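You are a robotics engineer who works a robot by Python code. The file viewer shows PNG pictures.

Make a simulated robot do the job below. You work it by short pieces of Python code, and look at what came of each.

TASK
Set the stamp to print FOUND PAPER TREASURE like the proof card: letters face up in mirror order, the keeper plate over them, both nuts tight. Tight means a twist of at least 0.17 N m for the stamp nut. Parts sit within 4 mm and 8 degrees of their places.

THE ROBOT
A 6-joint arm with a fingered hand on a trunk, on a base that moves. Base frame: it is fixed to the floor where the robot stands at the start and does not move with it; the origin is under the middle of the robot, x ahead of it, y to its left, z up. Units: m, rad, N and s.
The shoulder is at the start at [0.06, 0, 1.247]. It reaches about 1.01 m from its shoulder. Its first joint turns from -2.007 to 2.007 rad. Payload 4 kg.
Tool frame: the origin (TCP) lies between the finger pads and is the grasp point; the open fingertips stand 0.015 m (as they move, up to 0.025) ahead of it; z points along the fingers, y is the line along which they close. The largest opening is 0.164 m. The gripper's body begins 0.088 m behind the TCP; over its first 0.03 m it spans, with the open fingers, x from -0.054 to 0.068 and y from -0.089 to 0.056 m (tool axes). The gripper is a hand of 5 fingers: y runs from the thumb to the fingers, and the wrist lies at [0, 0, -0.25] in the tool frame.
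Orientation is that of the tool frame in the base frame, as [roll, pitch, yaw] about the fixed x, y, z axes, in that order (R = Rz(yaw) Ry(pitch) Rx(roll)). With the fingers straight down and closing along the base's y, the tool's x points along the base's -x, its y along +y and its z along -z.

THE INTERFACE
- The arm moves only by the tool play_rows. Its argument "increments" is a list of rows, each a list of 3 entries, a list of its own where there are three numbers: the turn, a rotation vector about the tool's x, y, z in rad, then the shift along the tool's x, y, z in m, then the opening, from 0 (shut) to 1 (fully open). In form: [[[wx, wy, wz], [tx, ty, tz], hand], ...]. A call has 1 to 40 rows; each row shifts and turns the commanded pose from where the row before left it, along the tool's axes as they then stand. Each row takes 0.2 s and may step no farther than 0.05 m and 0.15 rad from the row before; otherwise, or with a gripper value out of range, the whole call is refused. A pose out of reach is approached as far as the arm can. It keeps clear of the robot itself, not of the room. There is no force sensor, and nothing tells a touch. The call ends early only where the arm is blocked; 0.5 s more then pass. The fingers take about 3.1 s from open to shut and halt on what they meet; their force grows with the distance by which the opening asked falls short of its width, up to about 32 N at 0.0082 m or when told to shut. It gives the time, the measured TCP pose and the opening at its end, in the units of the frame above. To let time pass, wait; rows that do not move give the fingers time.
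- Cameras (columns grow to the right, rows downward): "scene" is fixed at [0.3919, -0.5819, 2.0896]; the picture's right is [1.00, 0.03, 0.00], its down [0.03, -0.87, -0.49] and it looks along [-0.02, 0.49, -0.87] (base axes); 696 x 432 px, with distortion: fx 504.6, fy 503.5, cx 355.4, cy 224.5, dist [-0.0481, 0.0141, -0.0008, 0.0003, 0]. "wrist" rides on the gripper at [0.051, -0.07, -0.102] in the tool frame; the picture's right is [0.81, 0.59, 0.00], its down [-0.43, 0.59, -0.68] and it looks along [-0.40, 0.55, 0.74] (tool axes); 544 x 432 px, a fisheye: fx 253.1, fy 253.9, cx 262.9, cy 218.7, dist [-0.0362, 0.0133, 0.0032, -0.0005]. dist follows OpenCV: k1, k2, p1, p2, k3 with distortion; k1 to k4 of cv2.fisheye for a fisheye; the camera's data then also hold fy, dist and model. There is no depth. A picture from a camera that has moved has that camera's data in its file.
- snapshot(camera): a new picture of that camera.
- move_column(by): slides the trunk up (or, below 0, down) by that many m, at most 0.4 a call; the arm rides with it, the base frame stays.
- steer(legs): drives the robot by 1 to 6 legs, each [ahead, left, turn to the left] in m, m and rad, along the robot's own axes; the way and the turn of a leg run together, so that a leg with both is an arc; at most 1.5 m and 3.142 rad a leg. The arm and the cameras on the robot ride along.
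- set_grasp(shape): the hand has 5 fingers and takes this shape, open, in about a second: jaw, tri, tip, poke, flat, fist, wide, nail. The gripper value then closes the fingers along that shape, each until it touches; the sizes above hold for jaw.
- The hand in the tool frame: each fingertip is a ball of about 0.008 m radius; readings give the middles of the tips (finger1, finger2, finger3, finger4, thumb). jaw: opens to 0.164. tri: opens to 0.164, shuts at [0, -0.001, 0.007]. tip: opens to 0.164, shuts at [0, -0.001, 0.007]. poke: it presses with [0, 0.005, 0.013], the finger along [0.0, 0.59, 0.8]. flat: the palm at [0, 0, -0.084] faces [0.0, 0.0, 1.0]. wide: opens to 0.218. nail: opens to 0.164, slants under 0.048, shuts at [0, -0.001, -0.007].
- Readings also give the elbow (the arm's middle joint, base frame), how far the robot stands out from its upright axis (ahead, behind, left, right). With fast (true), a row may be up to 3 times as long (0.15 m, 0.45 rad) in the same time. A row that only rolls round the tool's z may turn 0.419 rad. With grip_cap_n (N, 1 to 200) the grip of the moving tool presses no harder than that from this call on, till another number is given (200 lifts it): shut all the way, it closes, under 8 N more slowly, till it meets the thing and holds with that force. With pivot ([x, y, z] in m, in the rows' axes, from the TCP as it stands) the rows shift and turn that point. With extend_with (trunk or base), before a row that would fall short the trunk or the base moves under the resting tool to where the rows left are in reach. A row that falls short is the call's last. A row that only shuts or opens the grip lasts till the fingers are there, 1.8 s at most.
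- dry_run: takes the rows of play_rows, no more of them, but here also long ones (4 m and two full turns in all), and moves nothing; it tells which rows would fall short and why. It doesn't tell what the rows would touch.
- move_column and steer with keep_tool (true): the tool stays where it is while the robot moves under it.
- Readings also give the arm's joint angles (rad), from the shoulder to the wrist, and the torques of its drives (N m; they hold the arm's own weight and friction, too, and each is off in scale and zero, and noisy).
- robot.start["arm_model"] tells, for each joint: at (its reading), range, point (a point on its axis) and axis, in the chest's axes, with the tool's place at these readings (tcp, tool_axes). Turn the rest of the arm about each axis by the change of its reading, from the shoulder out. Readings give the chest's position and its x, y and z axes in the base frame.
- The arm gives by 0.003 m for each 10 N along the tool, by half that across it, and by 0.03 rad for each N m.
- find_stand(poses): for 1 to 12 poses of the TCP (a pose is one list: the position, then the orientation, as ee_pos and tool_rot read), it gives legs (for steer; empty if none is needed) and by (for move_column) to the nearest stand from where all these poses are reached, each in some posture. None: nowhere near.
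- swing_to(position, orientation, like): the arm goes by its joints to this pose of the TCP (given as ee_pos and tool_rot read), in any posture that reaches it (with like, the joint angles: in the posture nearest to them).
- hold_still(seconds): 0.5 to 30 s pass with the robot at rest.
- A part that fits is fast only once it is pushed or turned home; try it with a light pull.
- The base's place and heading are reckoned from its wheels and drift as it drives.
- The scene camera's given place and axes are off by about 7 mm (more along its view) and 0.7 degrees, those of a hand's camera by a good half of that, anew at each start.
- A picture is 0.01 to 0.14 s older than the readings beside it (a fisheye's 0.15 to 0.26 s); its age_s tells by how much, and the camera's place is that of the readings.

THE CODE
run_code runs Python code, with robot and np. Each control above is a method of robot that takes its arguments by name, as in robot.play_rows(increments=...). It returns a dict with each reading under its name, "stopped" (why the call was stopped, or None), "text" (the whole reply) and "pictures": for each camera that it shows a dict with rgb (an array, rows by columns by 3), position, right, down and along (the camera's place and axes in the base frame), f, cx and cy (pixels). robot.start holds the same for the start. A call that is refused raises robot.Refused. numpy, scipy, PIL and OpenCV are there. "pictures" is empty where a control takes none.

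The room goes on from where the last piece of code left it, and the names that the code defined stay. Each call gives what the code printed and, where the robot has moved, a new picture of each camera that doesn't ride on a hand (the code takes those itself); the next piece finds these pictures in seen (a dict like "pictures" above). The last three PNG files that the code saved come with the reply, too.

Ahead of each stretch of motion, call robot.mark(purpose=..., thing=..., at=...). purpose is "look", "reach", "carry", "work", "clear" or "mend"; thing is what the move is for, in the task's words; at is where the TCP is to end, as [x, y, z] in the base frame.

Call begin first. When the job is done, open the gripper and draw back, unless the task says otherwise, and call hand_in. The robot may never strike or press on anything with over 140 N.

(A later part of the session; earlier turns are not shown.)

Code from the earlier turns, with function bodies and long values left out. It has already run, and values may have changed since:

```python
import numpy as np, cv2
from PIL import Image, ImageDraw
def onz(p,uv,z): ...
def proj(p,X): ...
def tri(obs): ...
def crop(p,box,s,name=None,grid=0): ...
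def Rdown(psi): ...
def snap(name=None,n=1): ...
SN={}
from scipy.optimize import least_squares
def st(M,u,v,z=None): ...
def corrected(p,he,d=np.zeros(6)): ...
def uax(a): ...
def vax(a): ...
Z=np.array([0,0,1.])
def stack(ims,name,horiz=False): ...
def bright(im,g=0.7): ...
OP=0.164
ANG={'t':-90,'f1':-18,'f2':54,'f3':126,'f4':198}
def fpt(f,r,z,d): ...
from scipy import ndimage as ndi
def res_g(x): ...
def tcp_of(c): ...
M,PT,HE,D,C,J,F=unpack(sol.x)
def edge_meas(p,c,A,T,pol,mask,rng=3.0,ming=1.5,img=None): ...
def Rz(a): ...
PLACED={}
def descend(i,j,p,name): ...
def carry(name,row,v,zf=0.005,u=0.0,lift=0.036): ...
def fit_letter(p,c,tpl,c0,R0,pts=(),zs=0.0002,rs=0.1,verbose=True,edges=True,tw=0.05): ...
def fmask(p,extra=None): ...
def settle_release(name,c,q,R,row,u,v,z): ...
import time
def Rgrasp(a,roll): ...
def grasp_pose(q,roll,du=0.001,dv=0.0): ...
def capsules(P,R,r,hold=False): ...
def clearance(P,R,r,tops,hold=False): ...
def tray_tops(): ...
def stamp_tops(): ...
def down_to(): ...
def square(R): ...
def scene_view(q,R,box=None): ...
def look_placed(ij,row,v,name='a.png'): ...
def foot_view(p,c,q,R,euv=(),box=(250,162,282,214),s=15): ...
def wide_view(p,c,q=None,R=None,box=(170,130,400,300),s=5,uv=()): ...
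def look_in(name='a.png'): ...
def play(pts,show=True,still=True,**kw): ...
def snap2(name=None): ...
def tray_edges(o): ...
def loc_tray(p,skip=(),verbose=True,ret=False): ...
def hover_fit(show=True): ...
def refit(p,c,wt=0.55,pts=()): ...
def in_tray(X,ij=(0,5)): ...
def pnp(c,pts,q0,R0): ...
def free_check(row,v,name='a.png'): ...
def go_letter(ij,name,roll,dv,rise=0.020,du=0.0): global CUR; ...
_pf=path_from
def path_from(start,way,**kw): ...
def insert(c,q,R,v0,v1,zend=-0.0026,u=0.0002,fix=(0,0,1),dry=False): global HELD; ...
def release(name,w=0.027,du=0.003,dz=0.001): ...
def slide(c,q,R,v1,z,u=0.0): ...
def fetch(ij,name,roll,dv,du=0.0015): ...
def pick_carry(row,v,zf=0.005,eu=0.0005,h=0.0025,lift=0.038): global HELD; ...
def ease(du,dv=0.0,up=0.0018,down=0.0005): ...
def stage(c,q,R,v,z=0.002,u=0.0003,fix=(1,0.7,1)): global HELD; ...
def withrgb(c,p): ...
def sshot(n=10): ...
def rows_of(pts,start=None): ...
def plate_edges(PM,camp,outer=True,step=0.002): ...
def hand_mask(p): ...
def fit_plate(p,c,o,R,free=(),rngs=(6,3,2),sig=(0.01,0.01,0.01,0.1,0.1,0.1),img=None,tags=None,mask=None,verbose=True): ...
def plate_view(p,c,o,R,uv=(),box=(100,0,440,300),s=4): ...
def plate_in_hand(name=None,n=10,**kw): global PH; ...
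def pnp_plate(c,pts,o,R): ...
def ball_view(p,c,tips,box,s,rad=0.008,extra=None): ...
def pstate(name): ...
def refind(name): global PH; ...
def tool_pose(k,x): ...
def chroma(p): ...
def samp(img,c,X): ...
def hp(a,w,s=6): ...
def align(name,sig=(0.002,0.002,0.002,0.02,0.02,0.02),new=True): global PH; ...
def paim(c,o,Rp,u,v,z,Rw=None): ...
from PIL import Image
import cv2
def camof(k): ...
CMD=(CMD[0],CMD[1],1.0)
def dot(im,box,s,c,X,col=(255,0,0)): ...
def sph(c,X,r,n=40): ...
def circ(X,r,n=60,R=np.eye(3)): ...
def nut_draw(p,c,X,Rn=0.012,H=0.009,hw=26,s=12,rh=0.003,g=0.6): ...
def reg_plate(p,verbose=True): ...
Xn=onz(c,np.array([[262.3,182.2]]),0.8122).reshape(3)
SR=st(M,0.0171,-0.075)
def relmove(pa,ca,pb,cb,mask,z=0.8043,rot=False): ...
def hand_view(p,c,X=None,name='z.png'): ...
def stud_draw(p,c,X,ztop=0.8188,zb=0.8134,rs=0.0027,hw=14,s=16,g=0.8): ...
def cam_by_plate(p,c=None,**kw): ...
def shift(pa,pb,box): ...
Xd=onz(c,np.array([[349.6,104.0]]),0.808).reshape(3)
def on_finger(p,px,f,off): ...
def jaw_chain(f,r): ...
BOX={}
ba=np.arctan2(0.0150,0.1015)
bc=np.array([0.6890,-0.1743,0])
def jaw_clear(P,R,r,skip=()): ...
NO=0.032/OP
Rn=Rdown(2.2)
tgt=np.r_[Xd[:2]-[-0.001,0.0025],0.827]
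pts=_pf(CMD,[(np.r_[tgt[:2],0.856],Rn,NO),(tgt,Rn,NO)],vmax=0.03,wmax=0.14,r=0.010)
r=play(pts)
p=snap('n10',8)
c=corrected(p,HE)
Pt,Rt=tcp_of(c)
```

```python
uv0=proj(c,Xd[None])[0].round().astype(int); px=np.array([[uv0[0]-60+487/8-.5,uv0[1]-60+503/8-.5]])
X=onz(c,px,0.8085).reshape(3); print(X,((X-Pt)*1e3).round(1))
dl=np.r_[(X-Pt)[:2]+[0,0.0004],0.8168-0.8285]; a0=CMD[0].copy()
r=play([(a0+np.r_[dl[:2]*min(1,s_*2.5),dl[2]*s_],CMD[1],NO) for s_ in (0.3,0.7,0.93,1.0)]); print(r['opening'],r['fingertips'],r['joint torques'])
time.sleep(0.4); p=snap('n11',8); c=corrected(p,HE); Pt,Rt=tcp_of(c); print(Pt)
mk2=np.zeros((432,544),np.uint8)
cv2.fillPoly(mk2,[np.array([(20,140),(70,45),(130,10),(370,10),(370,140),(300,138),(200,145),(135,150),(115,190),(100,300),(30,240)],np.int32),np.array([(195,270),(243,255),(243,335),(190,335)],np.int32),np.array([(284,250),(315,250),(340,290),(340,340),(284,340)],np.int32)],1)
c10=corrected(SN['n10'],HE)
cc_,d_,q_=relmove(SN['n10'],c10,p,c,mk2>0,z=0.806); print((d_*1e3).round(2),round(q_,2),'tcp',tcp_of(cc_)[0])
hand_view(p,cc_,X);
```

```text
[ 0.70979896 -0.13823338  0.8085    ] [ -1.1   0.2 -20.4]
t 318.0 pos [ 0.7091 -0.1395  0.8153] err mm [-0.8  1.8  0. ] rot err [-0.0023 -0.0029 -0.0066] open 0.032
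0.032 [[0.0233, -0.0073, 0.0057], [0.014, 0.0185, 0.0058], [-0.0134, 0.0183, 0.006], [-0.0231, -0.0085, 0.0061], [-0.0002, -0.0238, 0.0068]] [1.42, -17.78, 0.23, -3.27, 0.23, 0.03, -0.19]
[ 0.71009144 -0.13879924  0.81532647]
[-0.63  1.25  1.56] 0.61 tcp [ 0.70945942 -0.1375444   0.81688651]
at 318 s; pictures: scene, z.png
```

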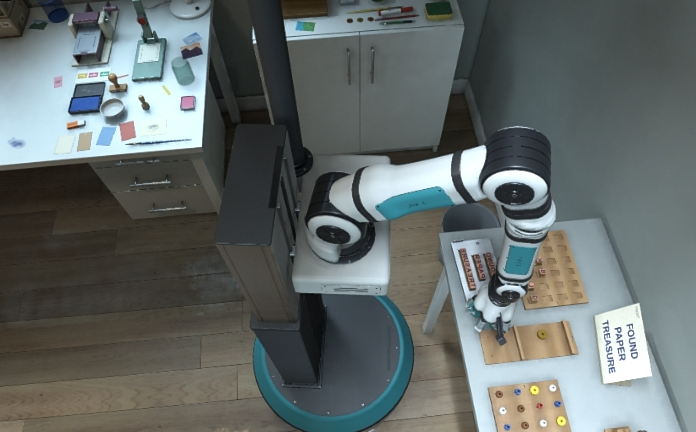

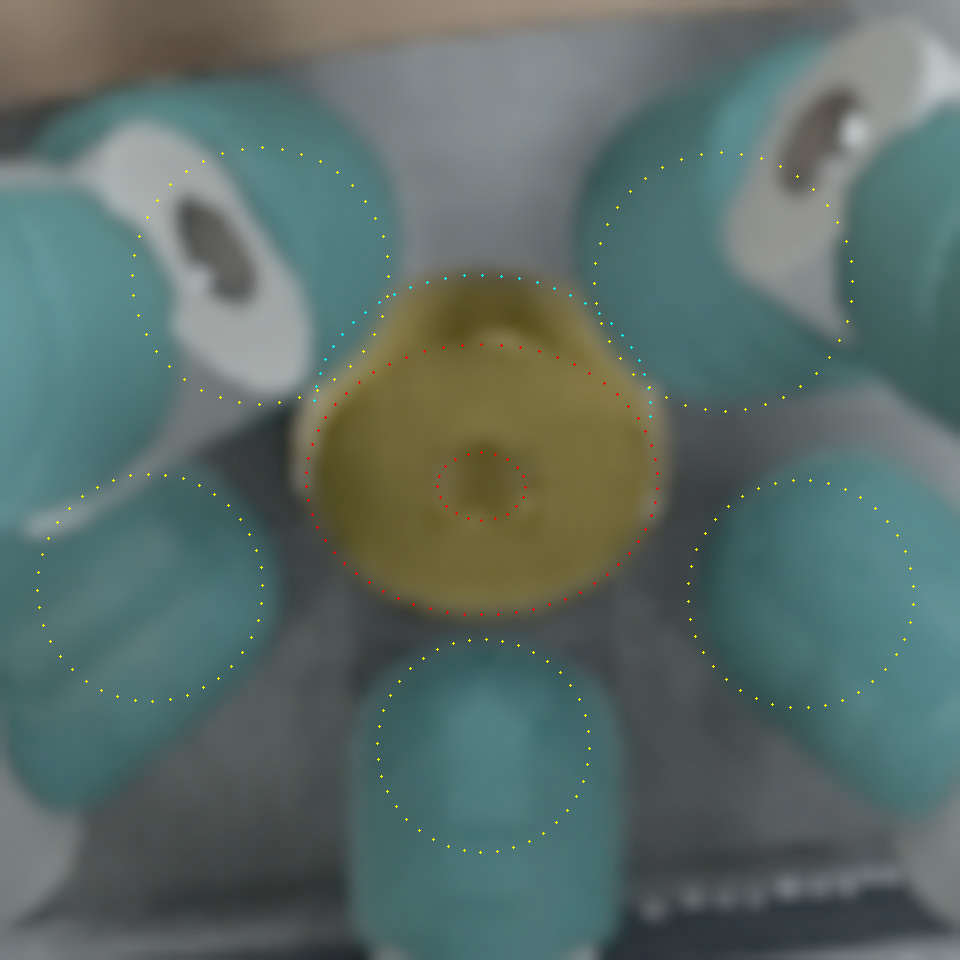

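```python
a0=CMD[0].copy(); NC=0.010/OP
r=play([(a0-[0,0,0.0004],CMD[1],NC),(a0-[0,0,0.0018],CMD[1],NC),(a0-[0,0,0.0032],CMD[1],NC)],grip_cap_n=4); print(r['opening'],r['fingertips'],r['joint torques'])
time.sleep(0.4); p=snap('n12',8); c=corrected(p,HE); Pt,Rt=tcp_of(c); print(Pt)
c11=cc_
cc_,d_,q_=relmove(SN['n11'],c11,p,c,mk2>0,z=0.806); print((d_*1e3).round(2),round(q_,2),'tcp rel',((tcp_of(cc_)[0]-tcp_of(c11)[0])*1e3).round(2))
hand_view(p,cc_,X);
```

```text
t 319.2 pos [ 0.7095 -0.1393  0.8157] err mm [-0.4  2.   3.6] rot err [-0.0023 -0.0029 -0.0066] open 0.0194
0.0194 [[0.0169, -0.006, 0.0073], [0.0113, 0.0154, 0.0073], [-0.0107, 0.0139, 0.0068], [-0.0158, -0.0051, 0.0057], [0.0011, -0.0181, 0.0071]] [0.2, -13.83, -0.39, -3.28, 0.08, -0.2, -0.16]
[ 0.7087629  -0.13790898  0.81500268]
[0.65 1.06 1.23] 0.46 tcp rel [-0.04  0.69 -0.66]
at 319 s; pictures: scene, z.png
```

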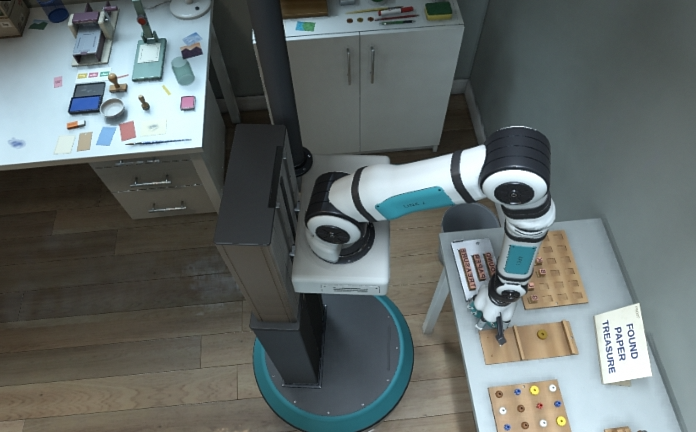

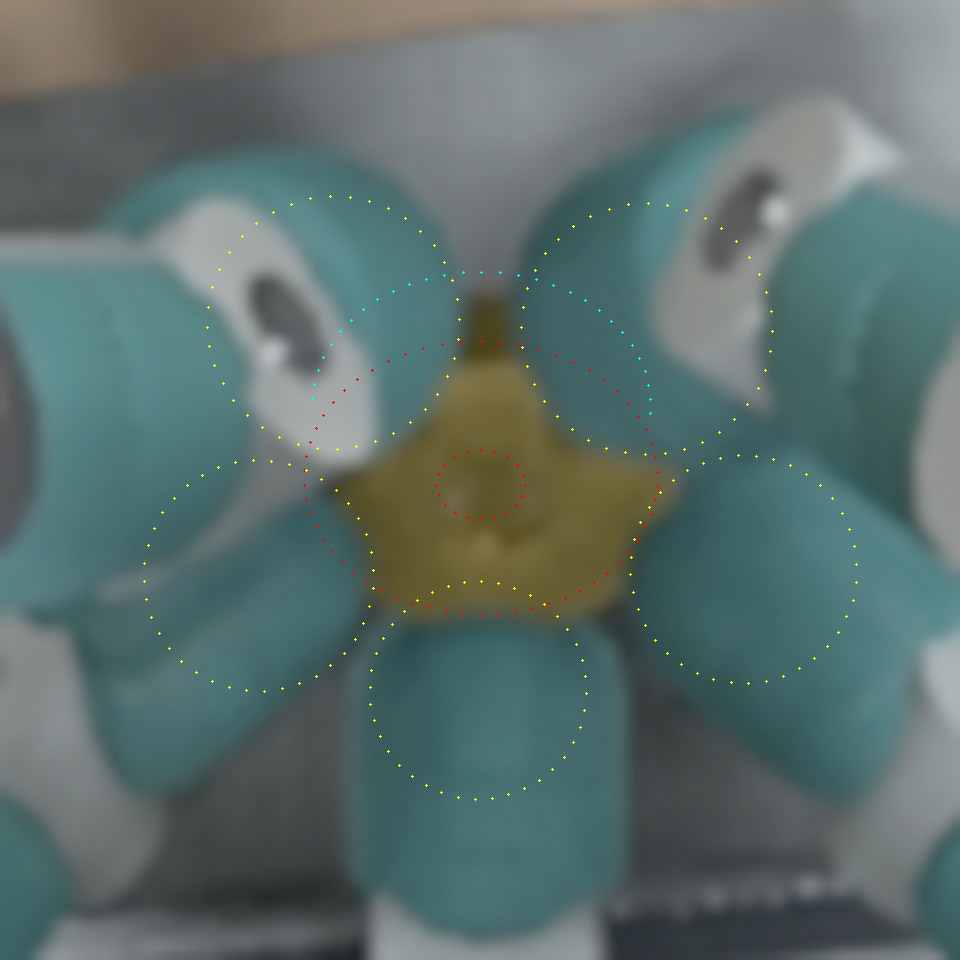

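```python
def near_edge(p):
    a=p['rgb'].astype(float); prof=a[:,261:266,0].mean(1)+a[:,261:266,1].mean(1); y=np.arange(182,200,0.05)
    g=ndi.gaussian_filter1d(ndi.map_coordinates(prof,[y],order=3),10,order=1); return round(float(y[np.argmax(g[20:-20])+20]),2)
print({k:near_edge(SN[k]) for k in ('n7','n8','n12')})
robot.mark(purpose='carry',thing='nut 1',at=[SR[0],SR[1],0.835])
a0=CMD[0].copy()
r=play([(a0+[0,0,z],CMD[1],NC) for z in (0.0015,0.003,0.0045,0.007,0.009)],still=False); print(r['opening'],r['fingertips'],r['joint torques'])
p=snap('n13',2); c=corrected(p,HE); Pt,Rt=tcp_of(c); print(Pt,near_edge(p))
p=snap('n14',4); print(near_edge(p))
box=(235,175,295,235)
Image.fromarray(np.hstack([np.array(bright(crop(SN[k],box,8,None,0),0.55)) for k in ('n8','n12','n14')])).save('z.png')
```

```text
{'n7': 189.75, 'n8': 189.15, 'n12': 189.95}
t 320.5 pos [ 0.7086 -0.1386  0.8209] err mm [-1.3  2.7 -0.2] rot err [-0.0023 -0.0029 -0.0066] open 0.0187
0.0187 [[0.0169, -0.006, 0.0073], [0.0094, 0.0147, 0.0063], [-0.0107, 0.0139, 0.0068], [-0.0158, -0.0051, 0.0057], [0.0011, -0.0181, 0.0071]] [0.72, -16.8, -0.02, -3.29, 0.07, 0.13, -0.11]
[ 0.70874932 -0.13764382  0.82019086] 188.5
188.5
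at 321 s; pictures: scene, z.png
```

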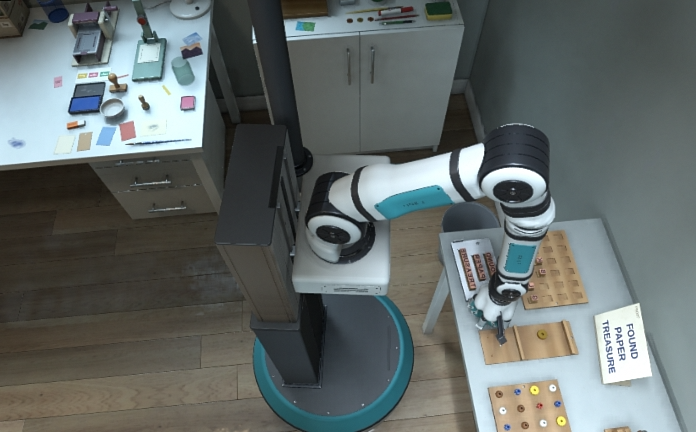

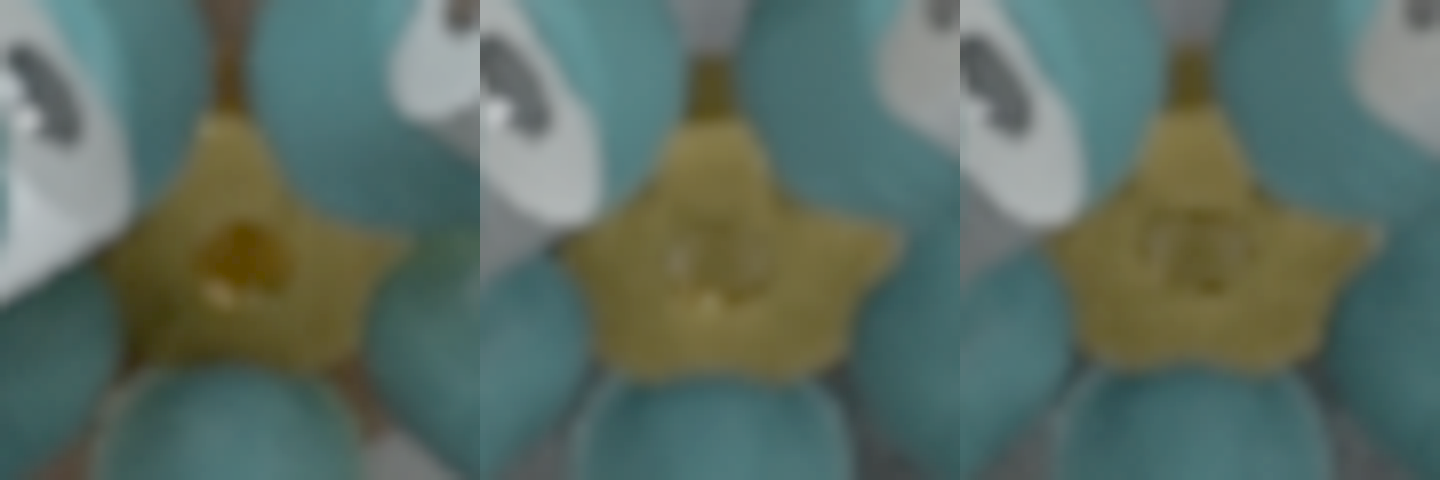

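```python
r=robot.hold_still(seconds=1.0); LAST=r; print(r['t'],r['opening'],r['fingertips'])
p=snap('n15',4); print(near_edge(p))
print('hole',shift(SN['n14'],SN['n15'],(256,199,274,214)),'near edge',shift(SN['n14'],SN['n15'],(261,183,267,194)),'thumb',shift(SN['n14'],SN['n15'],(228,176,250,198)),'f3',shift(SN['n14'],SN['n15'],(244,225,282,262)))
Image.fromarray(np.hstack([np.array(bright(crop(SN[k],box,8,None,0),0.55)) for k in ('n14','n15')])).save('z.png')
```

```text
321.5 0.018 [[0.0166, -0.006, 0.0065], [0.0115, 0.0146, 0.0082], [-0.0107, 0.0139, 0.0068], [-0.0153, -0.0051, 0.0066], [-0.0001, -0.0164, 0.0068]]
188.05
hole [ 0.41 -0.8 ] near edge [ 0.44 -0.2 ] thumb [0.18 0.3 ] f3 [ 0.44 -0.4 ]
at 322 s; pictures: scene, z.png
```

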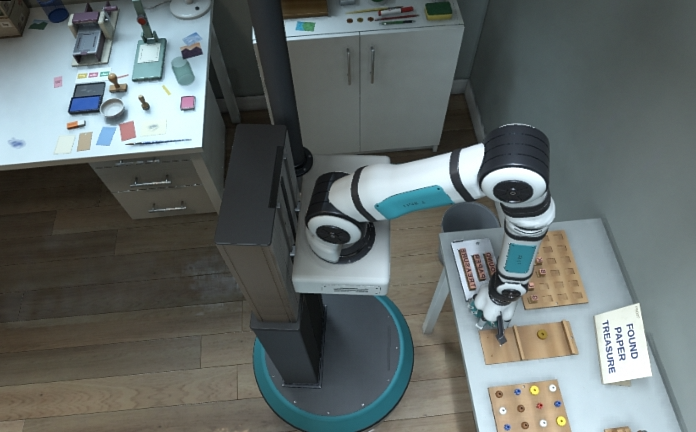

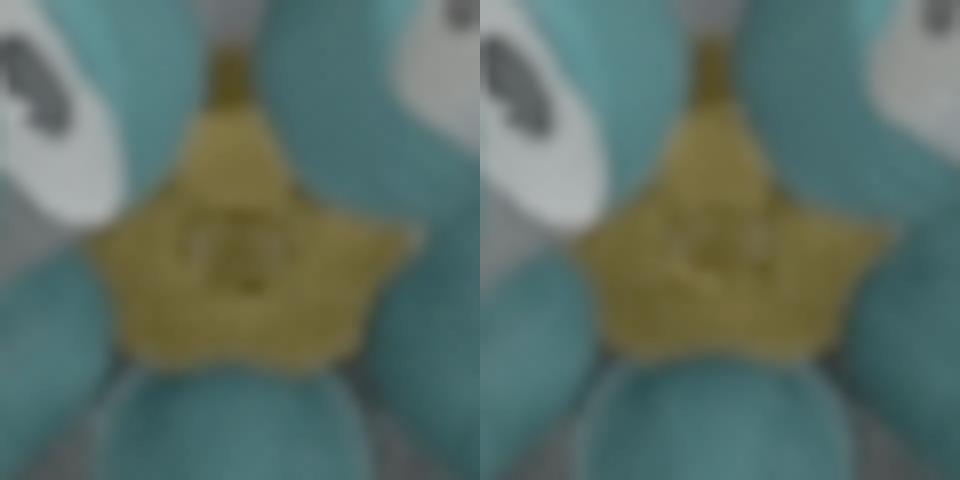

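```python
robot.mark(purpose='mend',thing='nut 1 (set down to grip it with the nails)',at=[0.7098,-0.1385,0.862])
a0=CMD[0].copy(); NO=0.032/OP
r=play([(a0-[0,0,0.003],CMD[1],NC),(a0-[0,0,0.0045],CMD[1],NC),(a0-[0,0,0.0045],CMD[1],NO)]+[(a0+[0,0,z],CMD[1],NO) for z in (0.001,0.014,0.030,0.039,0.041)],still=False); print(r['opening'],r['fingertips'])
p=snap('n16',6)
r=robot.set_grasp(shape='nail'); LAST=r; CMD=(CMD[0],CMD[1],1.0); print(r['text'])
time.sleep(0.4); p=snap('n17',8); c=corrected(p,HE); Pt,Rt=tcp_of(c); print(Pt)
bright(crop(p,(0,0,544,432),2,None,50),0.8).save('n17.png')
```

```text
t 324.4 pos [ 0.709  -0.1392  0.8637] err mm [-0.9  2.1  1.6] rot err [-0.0023 -0.0029 -0.0066] open 0.0316
0.0316 [[0.0229, -0.0087, 0.0069], [0.0151, 0.0195, 0.007], [-0.015, 0.02, 0.0066], [-0.0226, -0.0088, 0.0074], [0.0005, -0.0238, 0.0073]]
t: 325.3
ee_pos: [0.709, -0.1391, 0.8636]
tool_rot: [-3.138, 0.001, -2.519]
opening: 0.1575
shape: nail
fingertips: [[0.1094, -0.0355, -0.0079], [0.0524, 0.071, 0.0079], [-0.0514, 0.0713, 0.0062], [-0.1088, -0.0357, -0.0065], [0.0003, -0.0887, 0.0072]]
joint angles: [0.157, 0.668, 0.0, 2.243, -0.002, 0.225, -2.351]
joint torques: [1.04, -16.21, -0.06, -4.23, 0.09, -0.05, -0.11]
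elbow: [0.5777, -0.1185, 1.5007]
trunk travel left (down, up): [-0.775, 0.215]
robot x, y, heading: [0.2684, -0.0776, -0.0]
stands out: [0.56, 0.343, 0.308, 0.308]
chest position: [0.2728, -0.0782, 1.2469]
chest axes: [[1.0, -0.0021, -0.0014], [0.0021, 1.0, -0.0006], [0.0014, 0.0006, 1.0]]
[ 0.70926952 -0.13834852  0.86356923]
at 325 s; pictures: scene, n17.png
```

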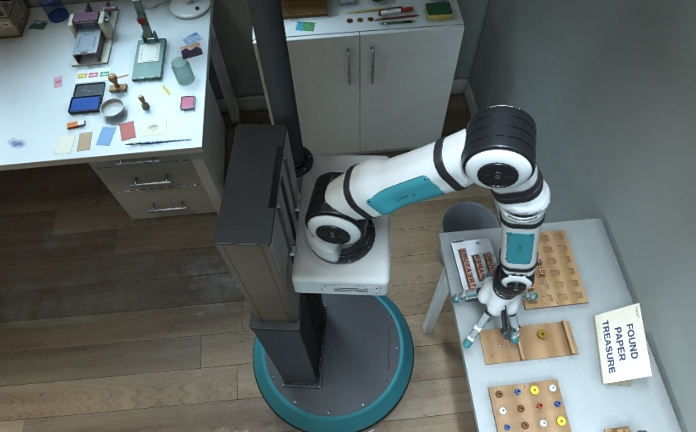

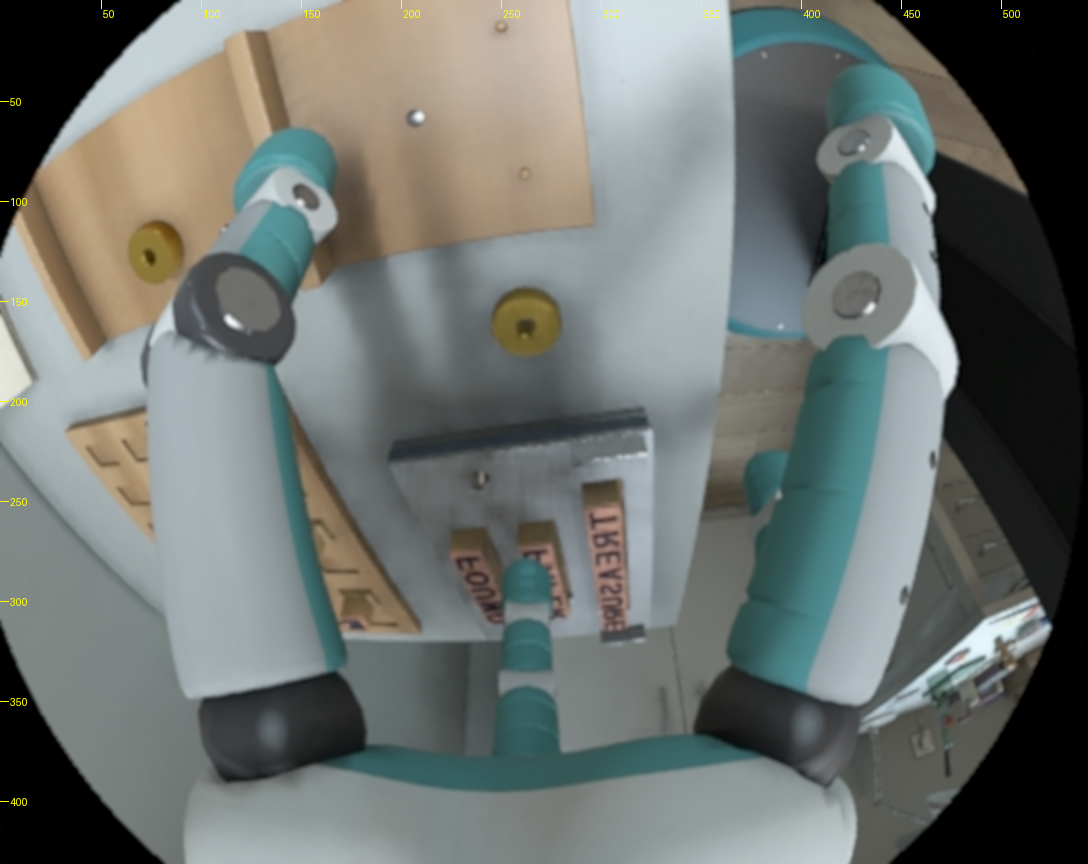

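```python
Xd=onz(c,np.array([[262.8,162.7]]),0.8085).reshape(3); print(Xd)
robot.mark(purpose='reach',thing='nut 1',at=[Xd[0],Xd[1],0.812])
NO=0.036/OP; Rn=Rdown(np.radians(111)); a0,R0,g0=CMD
n=12; pts=[]
for i in range(1,n+1):
    s_=i/n; e_=s_*s_*(3-2*s_)
    pts.append((a0+[0,0,-0.008*e_],Rdown(2.2+(np.radians(111)-2.2)*e_),g0+(NO-g0)*min(1,s_*1.05)))
r=play(pts+[pts[-1]]); print(r['opening'],r['fingertips'],r['joint torques'])
time.sleep(0.5); p=snap('n18',8); c=corrected(p,HE); Pt,Rt=tcp_of(c); print(Pt)
bright(crop(p,(0,0,544,432),2,None,50),0.8).save('n18.png'); hand_view(p,c);
```

```text
[ 0.70979952 -0.13862662  0.8085    ]
t 328.7 pos [ 0.7093 -0.1396  0.8543] err mm [-0.6  1.7  0.2] rot err [ 0.0009 -0.0007  0.0011] open 0.0371
0.0371 [[0.1128, -0.036, -0.0102], [0.0154, 0.0209, -0.0074], [-0.015, 0.0212, -0.0082], [-0.1134, -0.037, -0.0106], [0.0004, -0.0268, -0.0079]] [1.05, -15.98, -0.31, -3.46, 0.06, 0.02, -0.15]
[ 0.70937426 -0.13935582  0.85520216]
at 329 s; pictures: scene, n18.png, z.png
```

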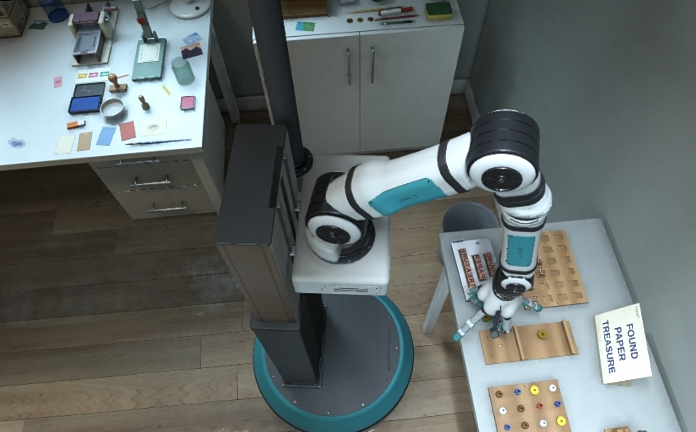

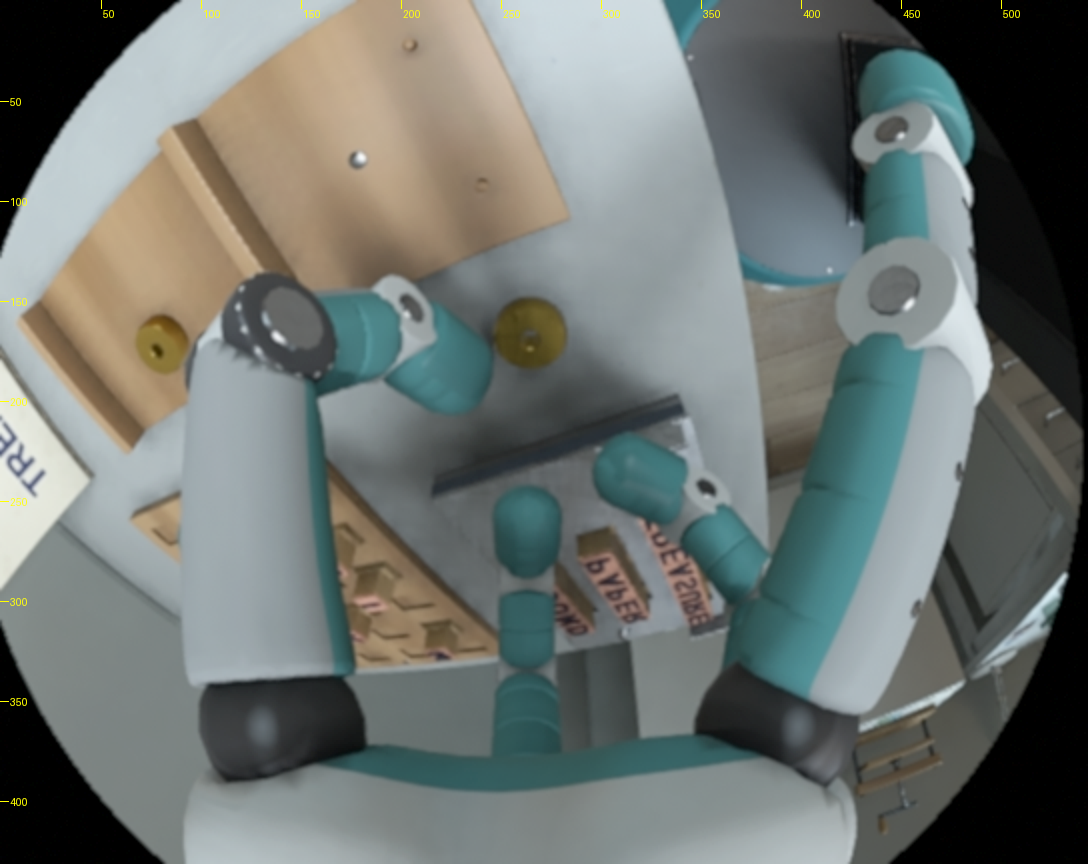

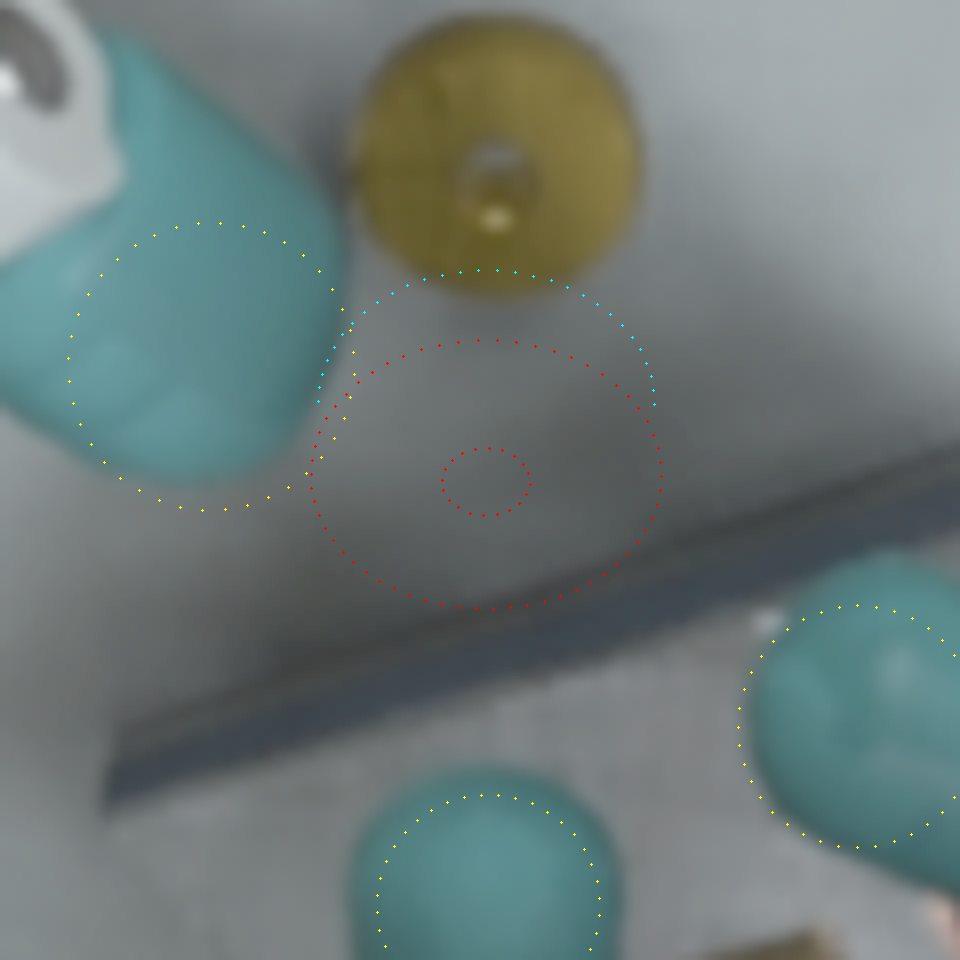

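```python
p=SN['n18']
for off in (0.0075,):
    print('t',on_finger(p,(204,153.5),'t',off),on_finger(p,(144,156),'t',off+0.002),'f2',on_finger(p,(353,243.5),'f2',off),'f1',on_finger(p,(445,65),'f1',off),on_finger(p,(446.5,144),'f1',off+0.002))
box=(110,120,400,330); s=4; im=bright(crop(p,box,s,None,0),0.7)
for tp in p['tips']: dot(im,box,s,c,sph(c,Pt+Rt@tp,0.008),(255,255,0))
im.save('z.png')
S=sshot(); bright(crop(S,(440,280,560,370),9,None,0),0.8).save('s.png')
```

```text
t (np.float64(49.4), np.float64(-12.6)) (np.float64(67.8), np.float64(-42.0)) f2 (np.float64(48.2), np.float64(-12.3)) f1 (np.float64(104.9), np.float64(-27.6)) (np.float64(82.5), np.float64(-54.2))
at 329 s; pictures: z.png, s.png
```

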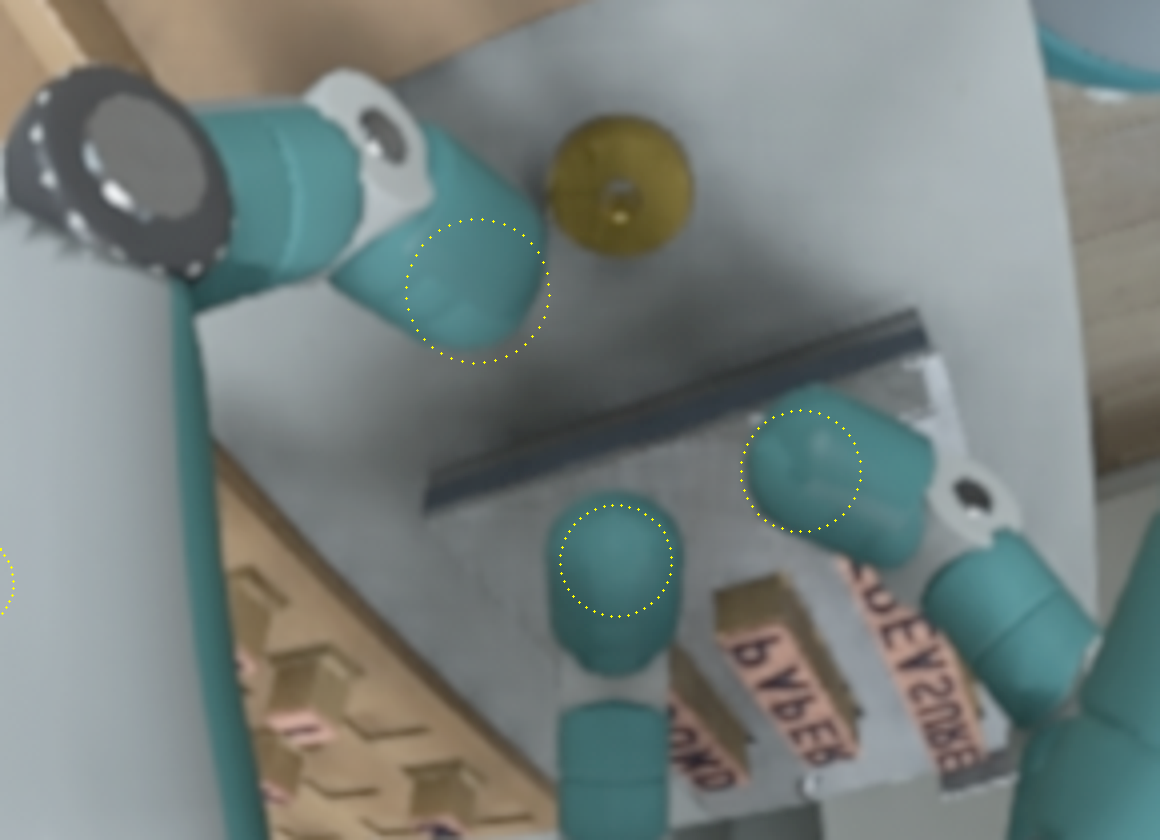

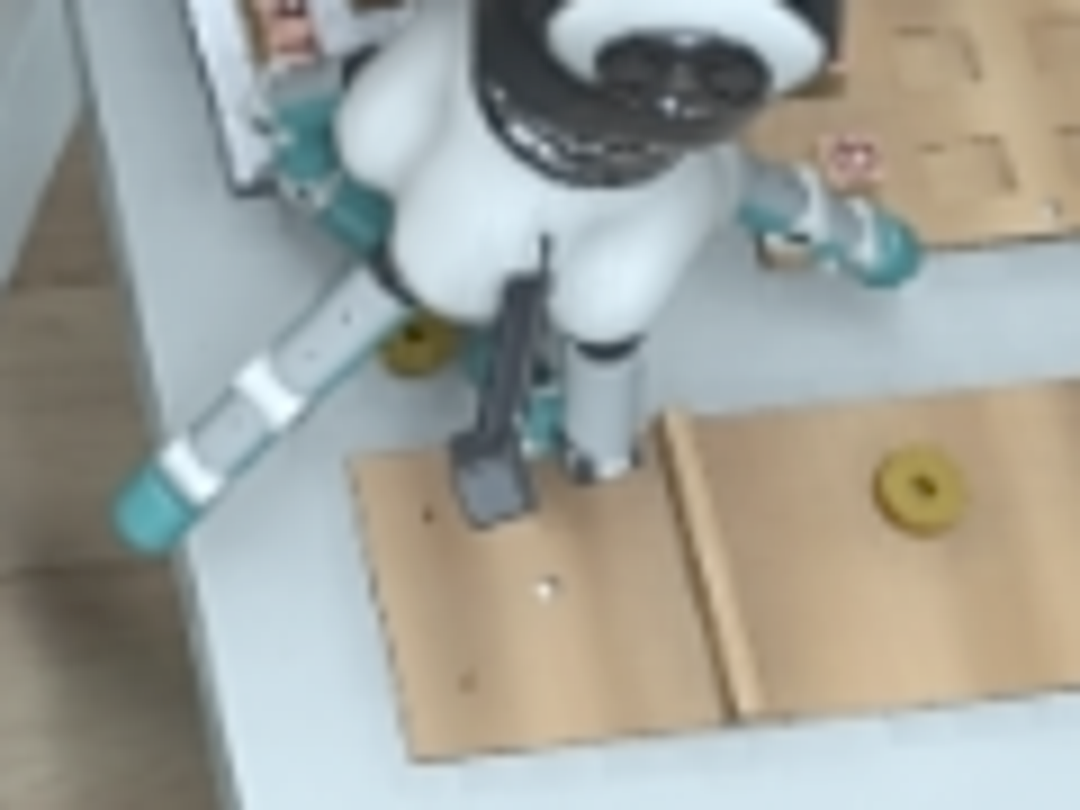

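```python
def fit_nut(p,c,X0,Rn=0.0124,H=0.008,free_R=False,show=None,mask=None,zprior=None):
    """outline fit: far half of the top circle, near half of the bottom circle"""
    a=p['rgb'].astype(np.float32); yel=(a[...,0]+a[...,1]-2*a[...,2])/(a.sum(-1)+30)*100
    teal=ndi.binary_dilation((a[...,1]>a[...,0]*1.2+2),iterations=3)
    img=np.repeat(yel[...,None],3,-1); x=np.r_[X0,Rn]; t=np.linspace(0,2*np.pi,90,endpoint=False); er=np.c_[np.cos(t),np.sin(t),0*t]; et=np.c_[-np.sin(t),np.cos(t),0*t]
    def pts(x):
        w=c['position']-x[:3]; near=(er@w-x[3])>0; return x[:3]+x[3]*er-np.outer(near,Z)*H
    for rng in (4,2,1.5):
        i,uv,n,g=edge_meas(p,c,pts(x),et,-er,teal if mask is None else teal|mask,rng,1.0,img)
        f=lambda y:np.r_[((proj(c,pts(y)[i])-uv)*n).sum(1)/0.3,(y[3]-Rn)/(1e-2 if free_R else 1e-6),(y[2]-X0[2])/(zprior or 1.0)]
        x=least_squares(f,x,x_scale=1e-3,loss='soft_l1').x
    return x,len(i),np.median(np.abs(f(x)[:-2]))*0.3
for k,X0 in (('n1',Xn),('n2',Xn),('n5',Xn),('n6',Xn),('n9',Xd),('n10',Xd),('n11',Xd),('n16',Xd),('n17',Xd),('n18',Xd)):
    c_=corrected(SN[k],HE); x,n_,e_=fit_nut(SN[k],c_,X0); P_,R_=tcp_of(c_); print(k,(x*1e3).round(1),n_,round(e_,2),'tool',(R_.T@(x[:3]-P_)*1e3).round(1))
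# table height from the nut seen from different sides
obs_=[]
for k in ('n9','n11','n17','n18'):
    c_=corrected(SN[k],HE); x,_,_=fit_nut(SN[k],c_,Xd); obs_.append((c_,proj(c_,x[None,:3])[0]))
x,_,_=fit_nut(S,S,Xd,zprior=0.002) if False else (None,0,0)
print(tri(obs_))
```

```text
n1 [ 715.7 -205.4  807.9   12.4] 60 0.24 tool [-3.1  3.3 38.2]
n2 [ 712.3 -208.2  813.9   12.4] 51 0.35 tool [ 0.8 -0.1  6.4]
n5 [ 714.2 -206.   810.9   12.4] 59 0.38 tool [ 0.7  1.7 17.4]
n6 [ 717.  -206.   810.5   12.4] 65 0.25 tool [-1.6  2.  11.3]
n9 [ 707.5 -139.2  804.4   12.4] 90 0.3 tool [72.9  0.1 66.2]
n10 [ 709.7 -134.7  804.3   12.4] 53 0.21 tool [-1.1  3.9 24.6]
n11 [ 710.2 -136.6  803.4   12.4] 48 0.29 tool [-1.4  1.8 11.9]
n16 [ 709.6 -131.1  798.2   12.4] 56 0.11 tool [-4.6  5.9 65.5]
n17 [ 709.9 -131.   796.7   12.4] 90 0.11 tool [-4.7  5.8 66.9]
n18 [ 710.2 -132.5  797.7   12.4] 89 0.1 tool [-3.2  6.1 57.5]
(array([ 0.7094609 , -0.13890091,  0.80791338]), [0.0004537914919236509, 0.0013110688972629877, 0.001203433545814413, 0.0008223062483858169])
at 329 s; pictures: none, as the robot has not moved
```

```python
def endface(p,c,v=-0.0888,res=0.0001):
    us=np.arange(0.07,-0.07,-res); zs=np.arange(0.832,0.792,-res); U_,Z_=np.meshgrid(us,zs)
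    X=st(M,0,v)[None]*[1,1,0]+U_.reshape(-1,1)*uax(M['sa'])+Z_.reshape(-1,1)*Z
    uv=proj(c,X).astype(np.float32).reshape(*U_.shape,2); im=bright(Image.fromarray(cv2.remap(p['rgb'],uv[...,0],uv[...,1],cv2.INTER_CUBIC)),0.6); d=ImageDraw.Draw(im)
    for z in (0.796,0.800,0.804,0.8103,0.8134,0.8284):
        y=(0.832-z)/res
        for x in range(0,1400,100): d.line((x,y,x+12,y),fill=(255,0,0))
        d.text((15,y-5),str(z),fill=(255,255,0))
    return im
stack([endface(SN[k],corrected(SN[k],HE)) for k in ('n17','n18','n9')],'z.png')
```

```text
at 329 s; pictures: z.png
```

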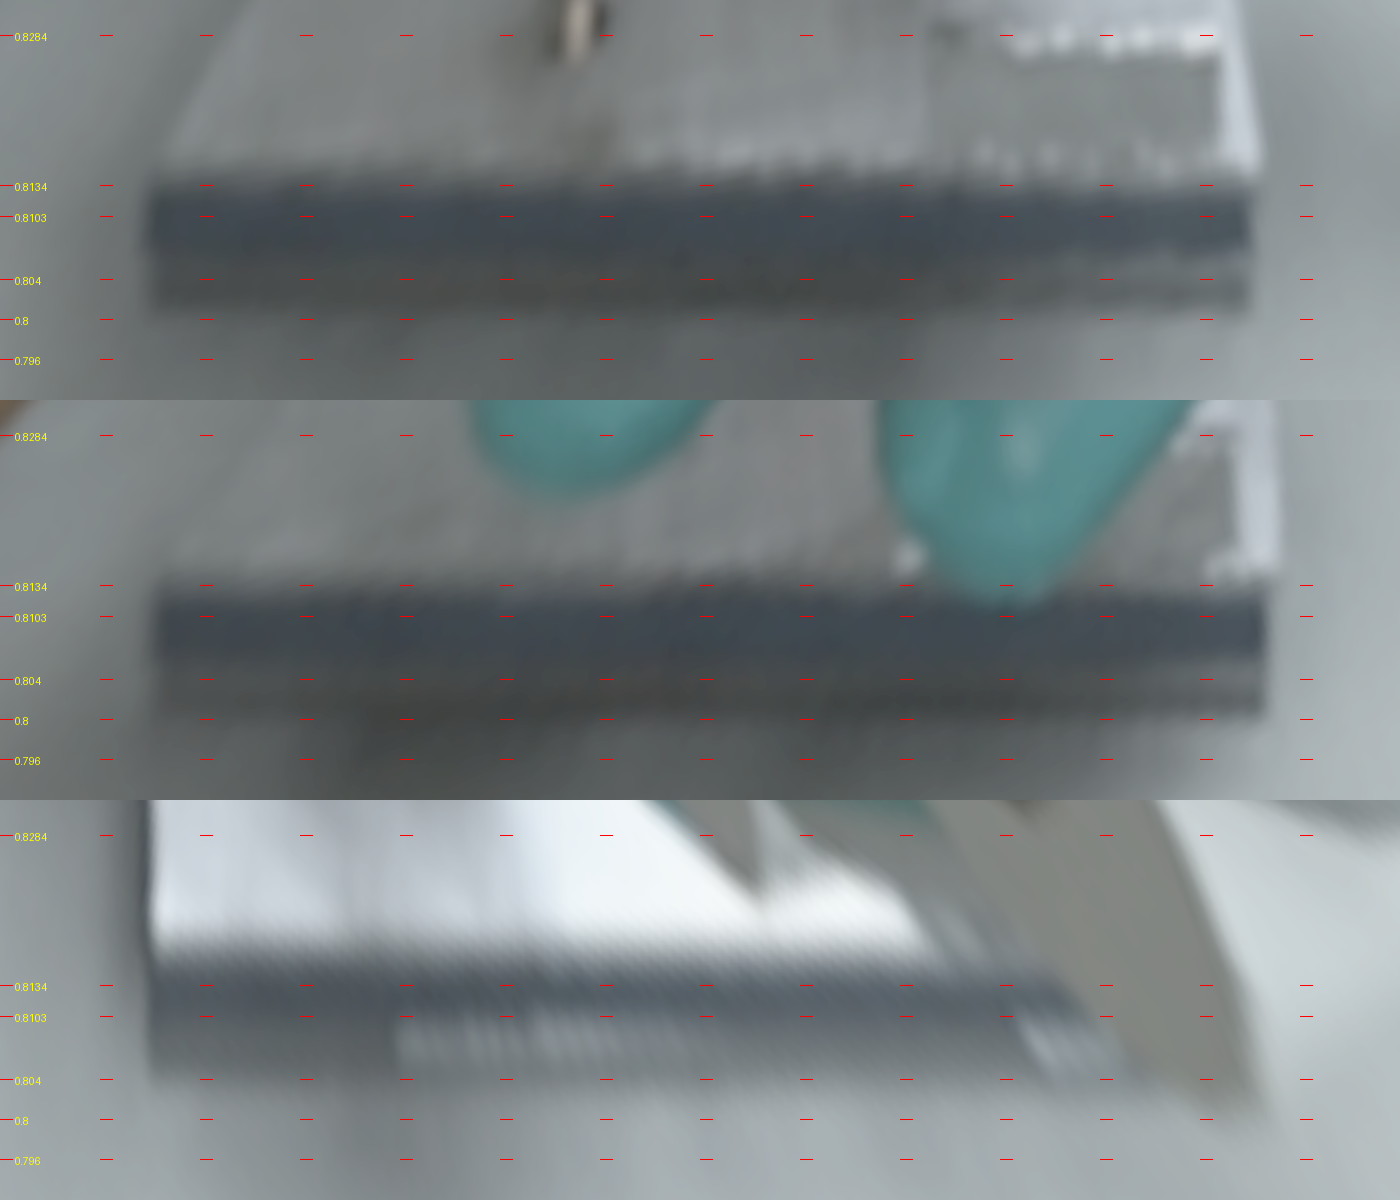

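```python
BOX['board']=(bc+0.122*uax(ba)-0.045*vax(ba)+[0,0,0.8011],ba,np.array([0.122,0.045,0.0032]))
BOX['tab-1']=(st(M,-0.038,-0.087,0.8284-0.0075),M['sa'],np.array([0.017,0.0017,0.0075]))
print([(d_,jaw_clear(np.r_[0.7098,-0.1385,0.8125],Rdown(np.radians(d_)),0.0235)) for d_ in (120,123,126,129)])
robot.mark(purpose='mend',thing='nut 1',at=[0.7098,-0.1385,0.813])
r=robot.set_grasp(shape='jaw'); LAST=r; CMD=(CMD[0],CMD[1],1.0)
NO=0.031/OP; a0,R0,g0=CMD; n=12; pts=[]; psi0=np.radians(111); psi1=np.radians(126)
tgt=np.array([0.7101,-0.1410,0.8225])
for i in range(1,n+1):
    s_=i/n; e_=s_*s_*(3-2*s_)
    pts.append((np.r_[a0[:2]+(tgt-a0)[:2]*e_,a0[2]-0.006*s_**3],Rdown(psi0+(psi1-psi0)*e_),g0+(NO-g0)*(1-(1-s_)**1.25)))
pts+=[(np.r_[tgt[:2],z],Rdown(psi1),NO) for z in (0.843,0.833,0.825,0.8225)]
r=play(pts); print(r['opening'],r['fingertips'],r['joint torques'])
time.sleep(0.5); p=snap('n19',8); c=corrected(p,HE); Pt,Rt=tcp_of(c); print(Pt)
cc_,d_,q_=relmove(SN['n11'],c11,p,c,mk2>0,z=0.805); print((d_*1e3).round(2),round(q_,2),'tcp rel n11',((tcp_of(cc_)[0]-tcp_of(c11)[0])*1e3).round(2))
x,_,_=fit_nut(p,c,np.r_[Xd[:2],0.806],Rn=0.012,zprior=0.0005); print(x,(Rt.T@(x[:3]-Pt)*1e3).round(1),((x[:3]-Pt)*1e3).round(1))
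hand_view(p,c,x[:3]);
```

```text
[(120, (2.1, 't', 'board')), (123, (2.6, 't', 'board')), (126, (3.1, 't', 'board')), (129, (3.7, 't', 'board'))]
t 333.4 pos [ 0.7099 -0.137   0.8245] err mm [-0.2  4.   2. ] rot err [ 0.0049  0.0011 -0.0017] open 0.0311
0.0311 [[0.0215, -0.0068, 0.006], [0.013, 0.0181, 0.0063], [-0.0144, 0.0186, 0.006], [-0.0217, -0.0076, 0.0067], [-0.0004, -0.0226, 0.0076]] [0.89, -17.25, 0.04, -3.1, 0.01, 0.02, -0.17]
[ 0.70945381 -0.13765357  0.82318868]
[0.08 1.76 1.97] 0.54 tcp rel n11 [0.07 1.65 8.27]
[ 0.70896171 -0.13738579  0.80606758  0.012     ] [ 0.3  0.5 17.1] [ -0.5   0.3 -17.1]
at 333 s; pictures: scene, z.png
```

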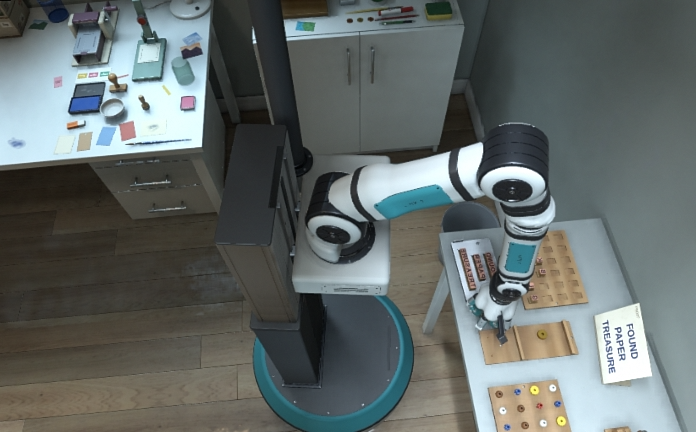

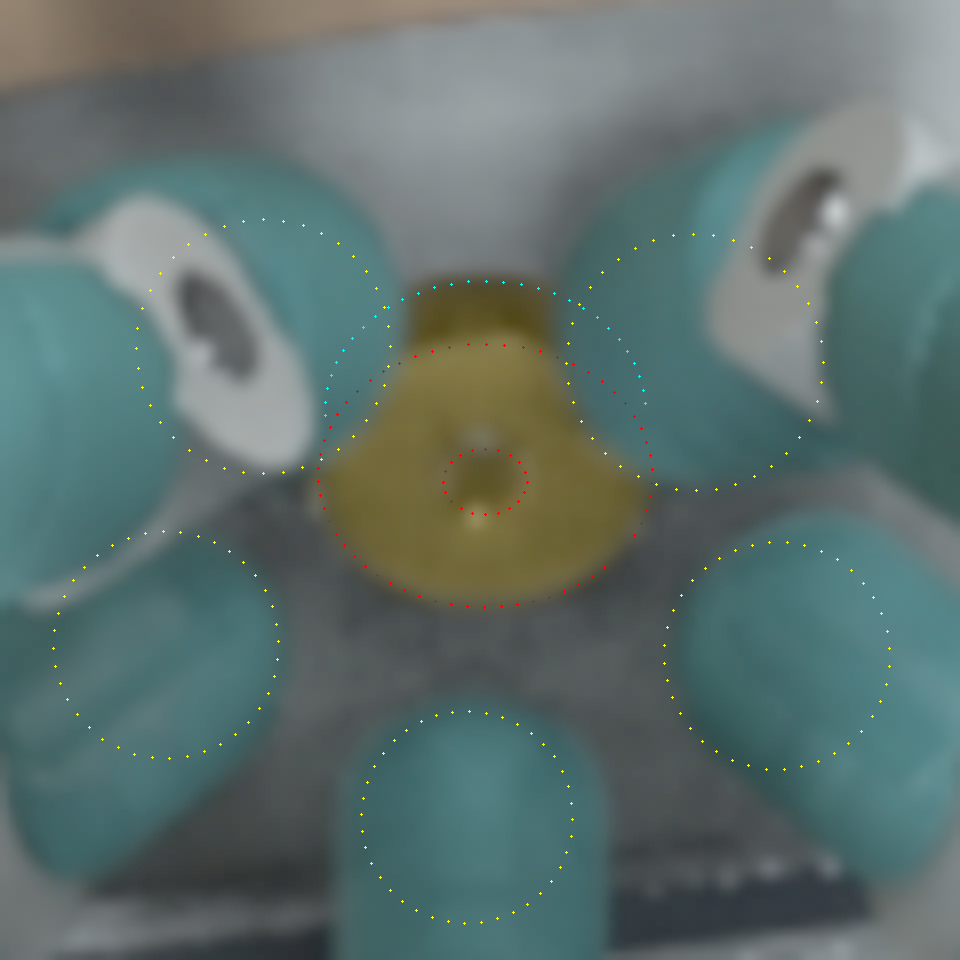

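```python
a0=CMD[0].copy(); dl=np.array([-0.0003,0.0,-0.0110])
r=play([(a0+dl*s_,CMD[1],NO) for s_ in (0.35,0.75,0.94,1.0)]); print(r['opening'],r['fingertips'],r['joint torques'])
time.sleep(0.5); p=snap('n20',8); c=corrected(p,HE); Pt,Rt=tcp_of(c); print(Pt)
cc_,d_,q_=relmove(SN['n11'],c11,p,c,mk2>0,z=0.805); print((d_*1e3).round(2),round(q_,2),'tcp rel n11',((tcp_of(cc_)[0]-tcp_of(c11)[0])*1e3).round(2))
x,_,_=fit_nut(p,c,np.r_[Xd[:2],0.806],Rn=0.012,zprior=0.0005); print(x,(Rt.T@(x[:3]-Pt)*1e3).round(1),((x[:3]-Pt)*1e3).round(1),near_edge(p))
hand_view(p,c,x[:3]);
```

```text
t 334.9 pos [ 0.7091 -0.1391  0.8151] err mm [-0.7  1.9  3.6] rot err [ 0.0033 -0.0001 -0.0017] open 0.0304
0.0304 [[0.0215, -0.0068, 0.006], [0.013, 0.0181, 0.0063], [-0.0127, 0.0183, 0.0073], [-0.0217, -0.0076, 0.0067], [-0.0005, -0.0227, 0.0059]] [0.82, -14.25, -0.29, -1.93, 0.15, -0.16, -0.19]
[ 0.71075669 -0.137281    0.81549511]
[-1.3   1.55  0.14] 0.27 tcp rel n11 [-0.    1.81 -1.25]
[ 0.71020595 -0.13830079  0.8091974   0.01200001] [ 1.1 -0.5  6.3] [-0.6 -1.  -6.3] 188.5
at 335 s; pictures: scene, z.png
```

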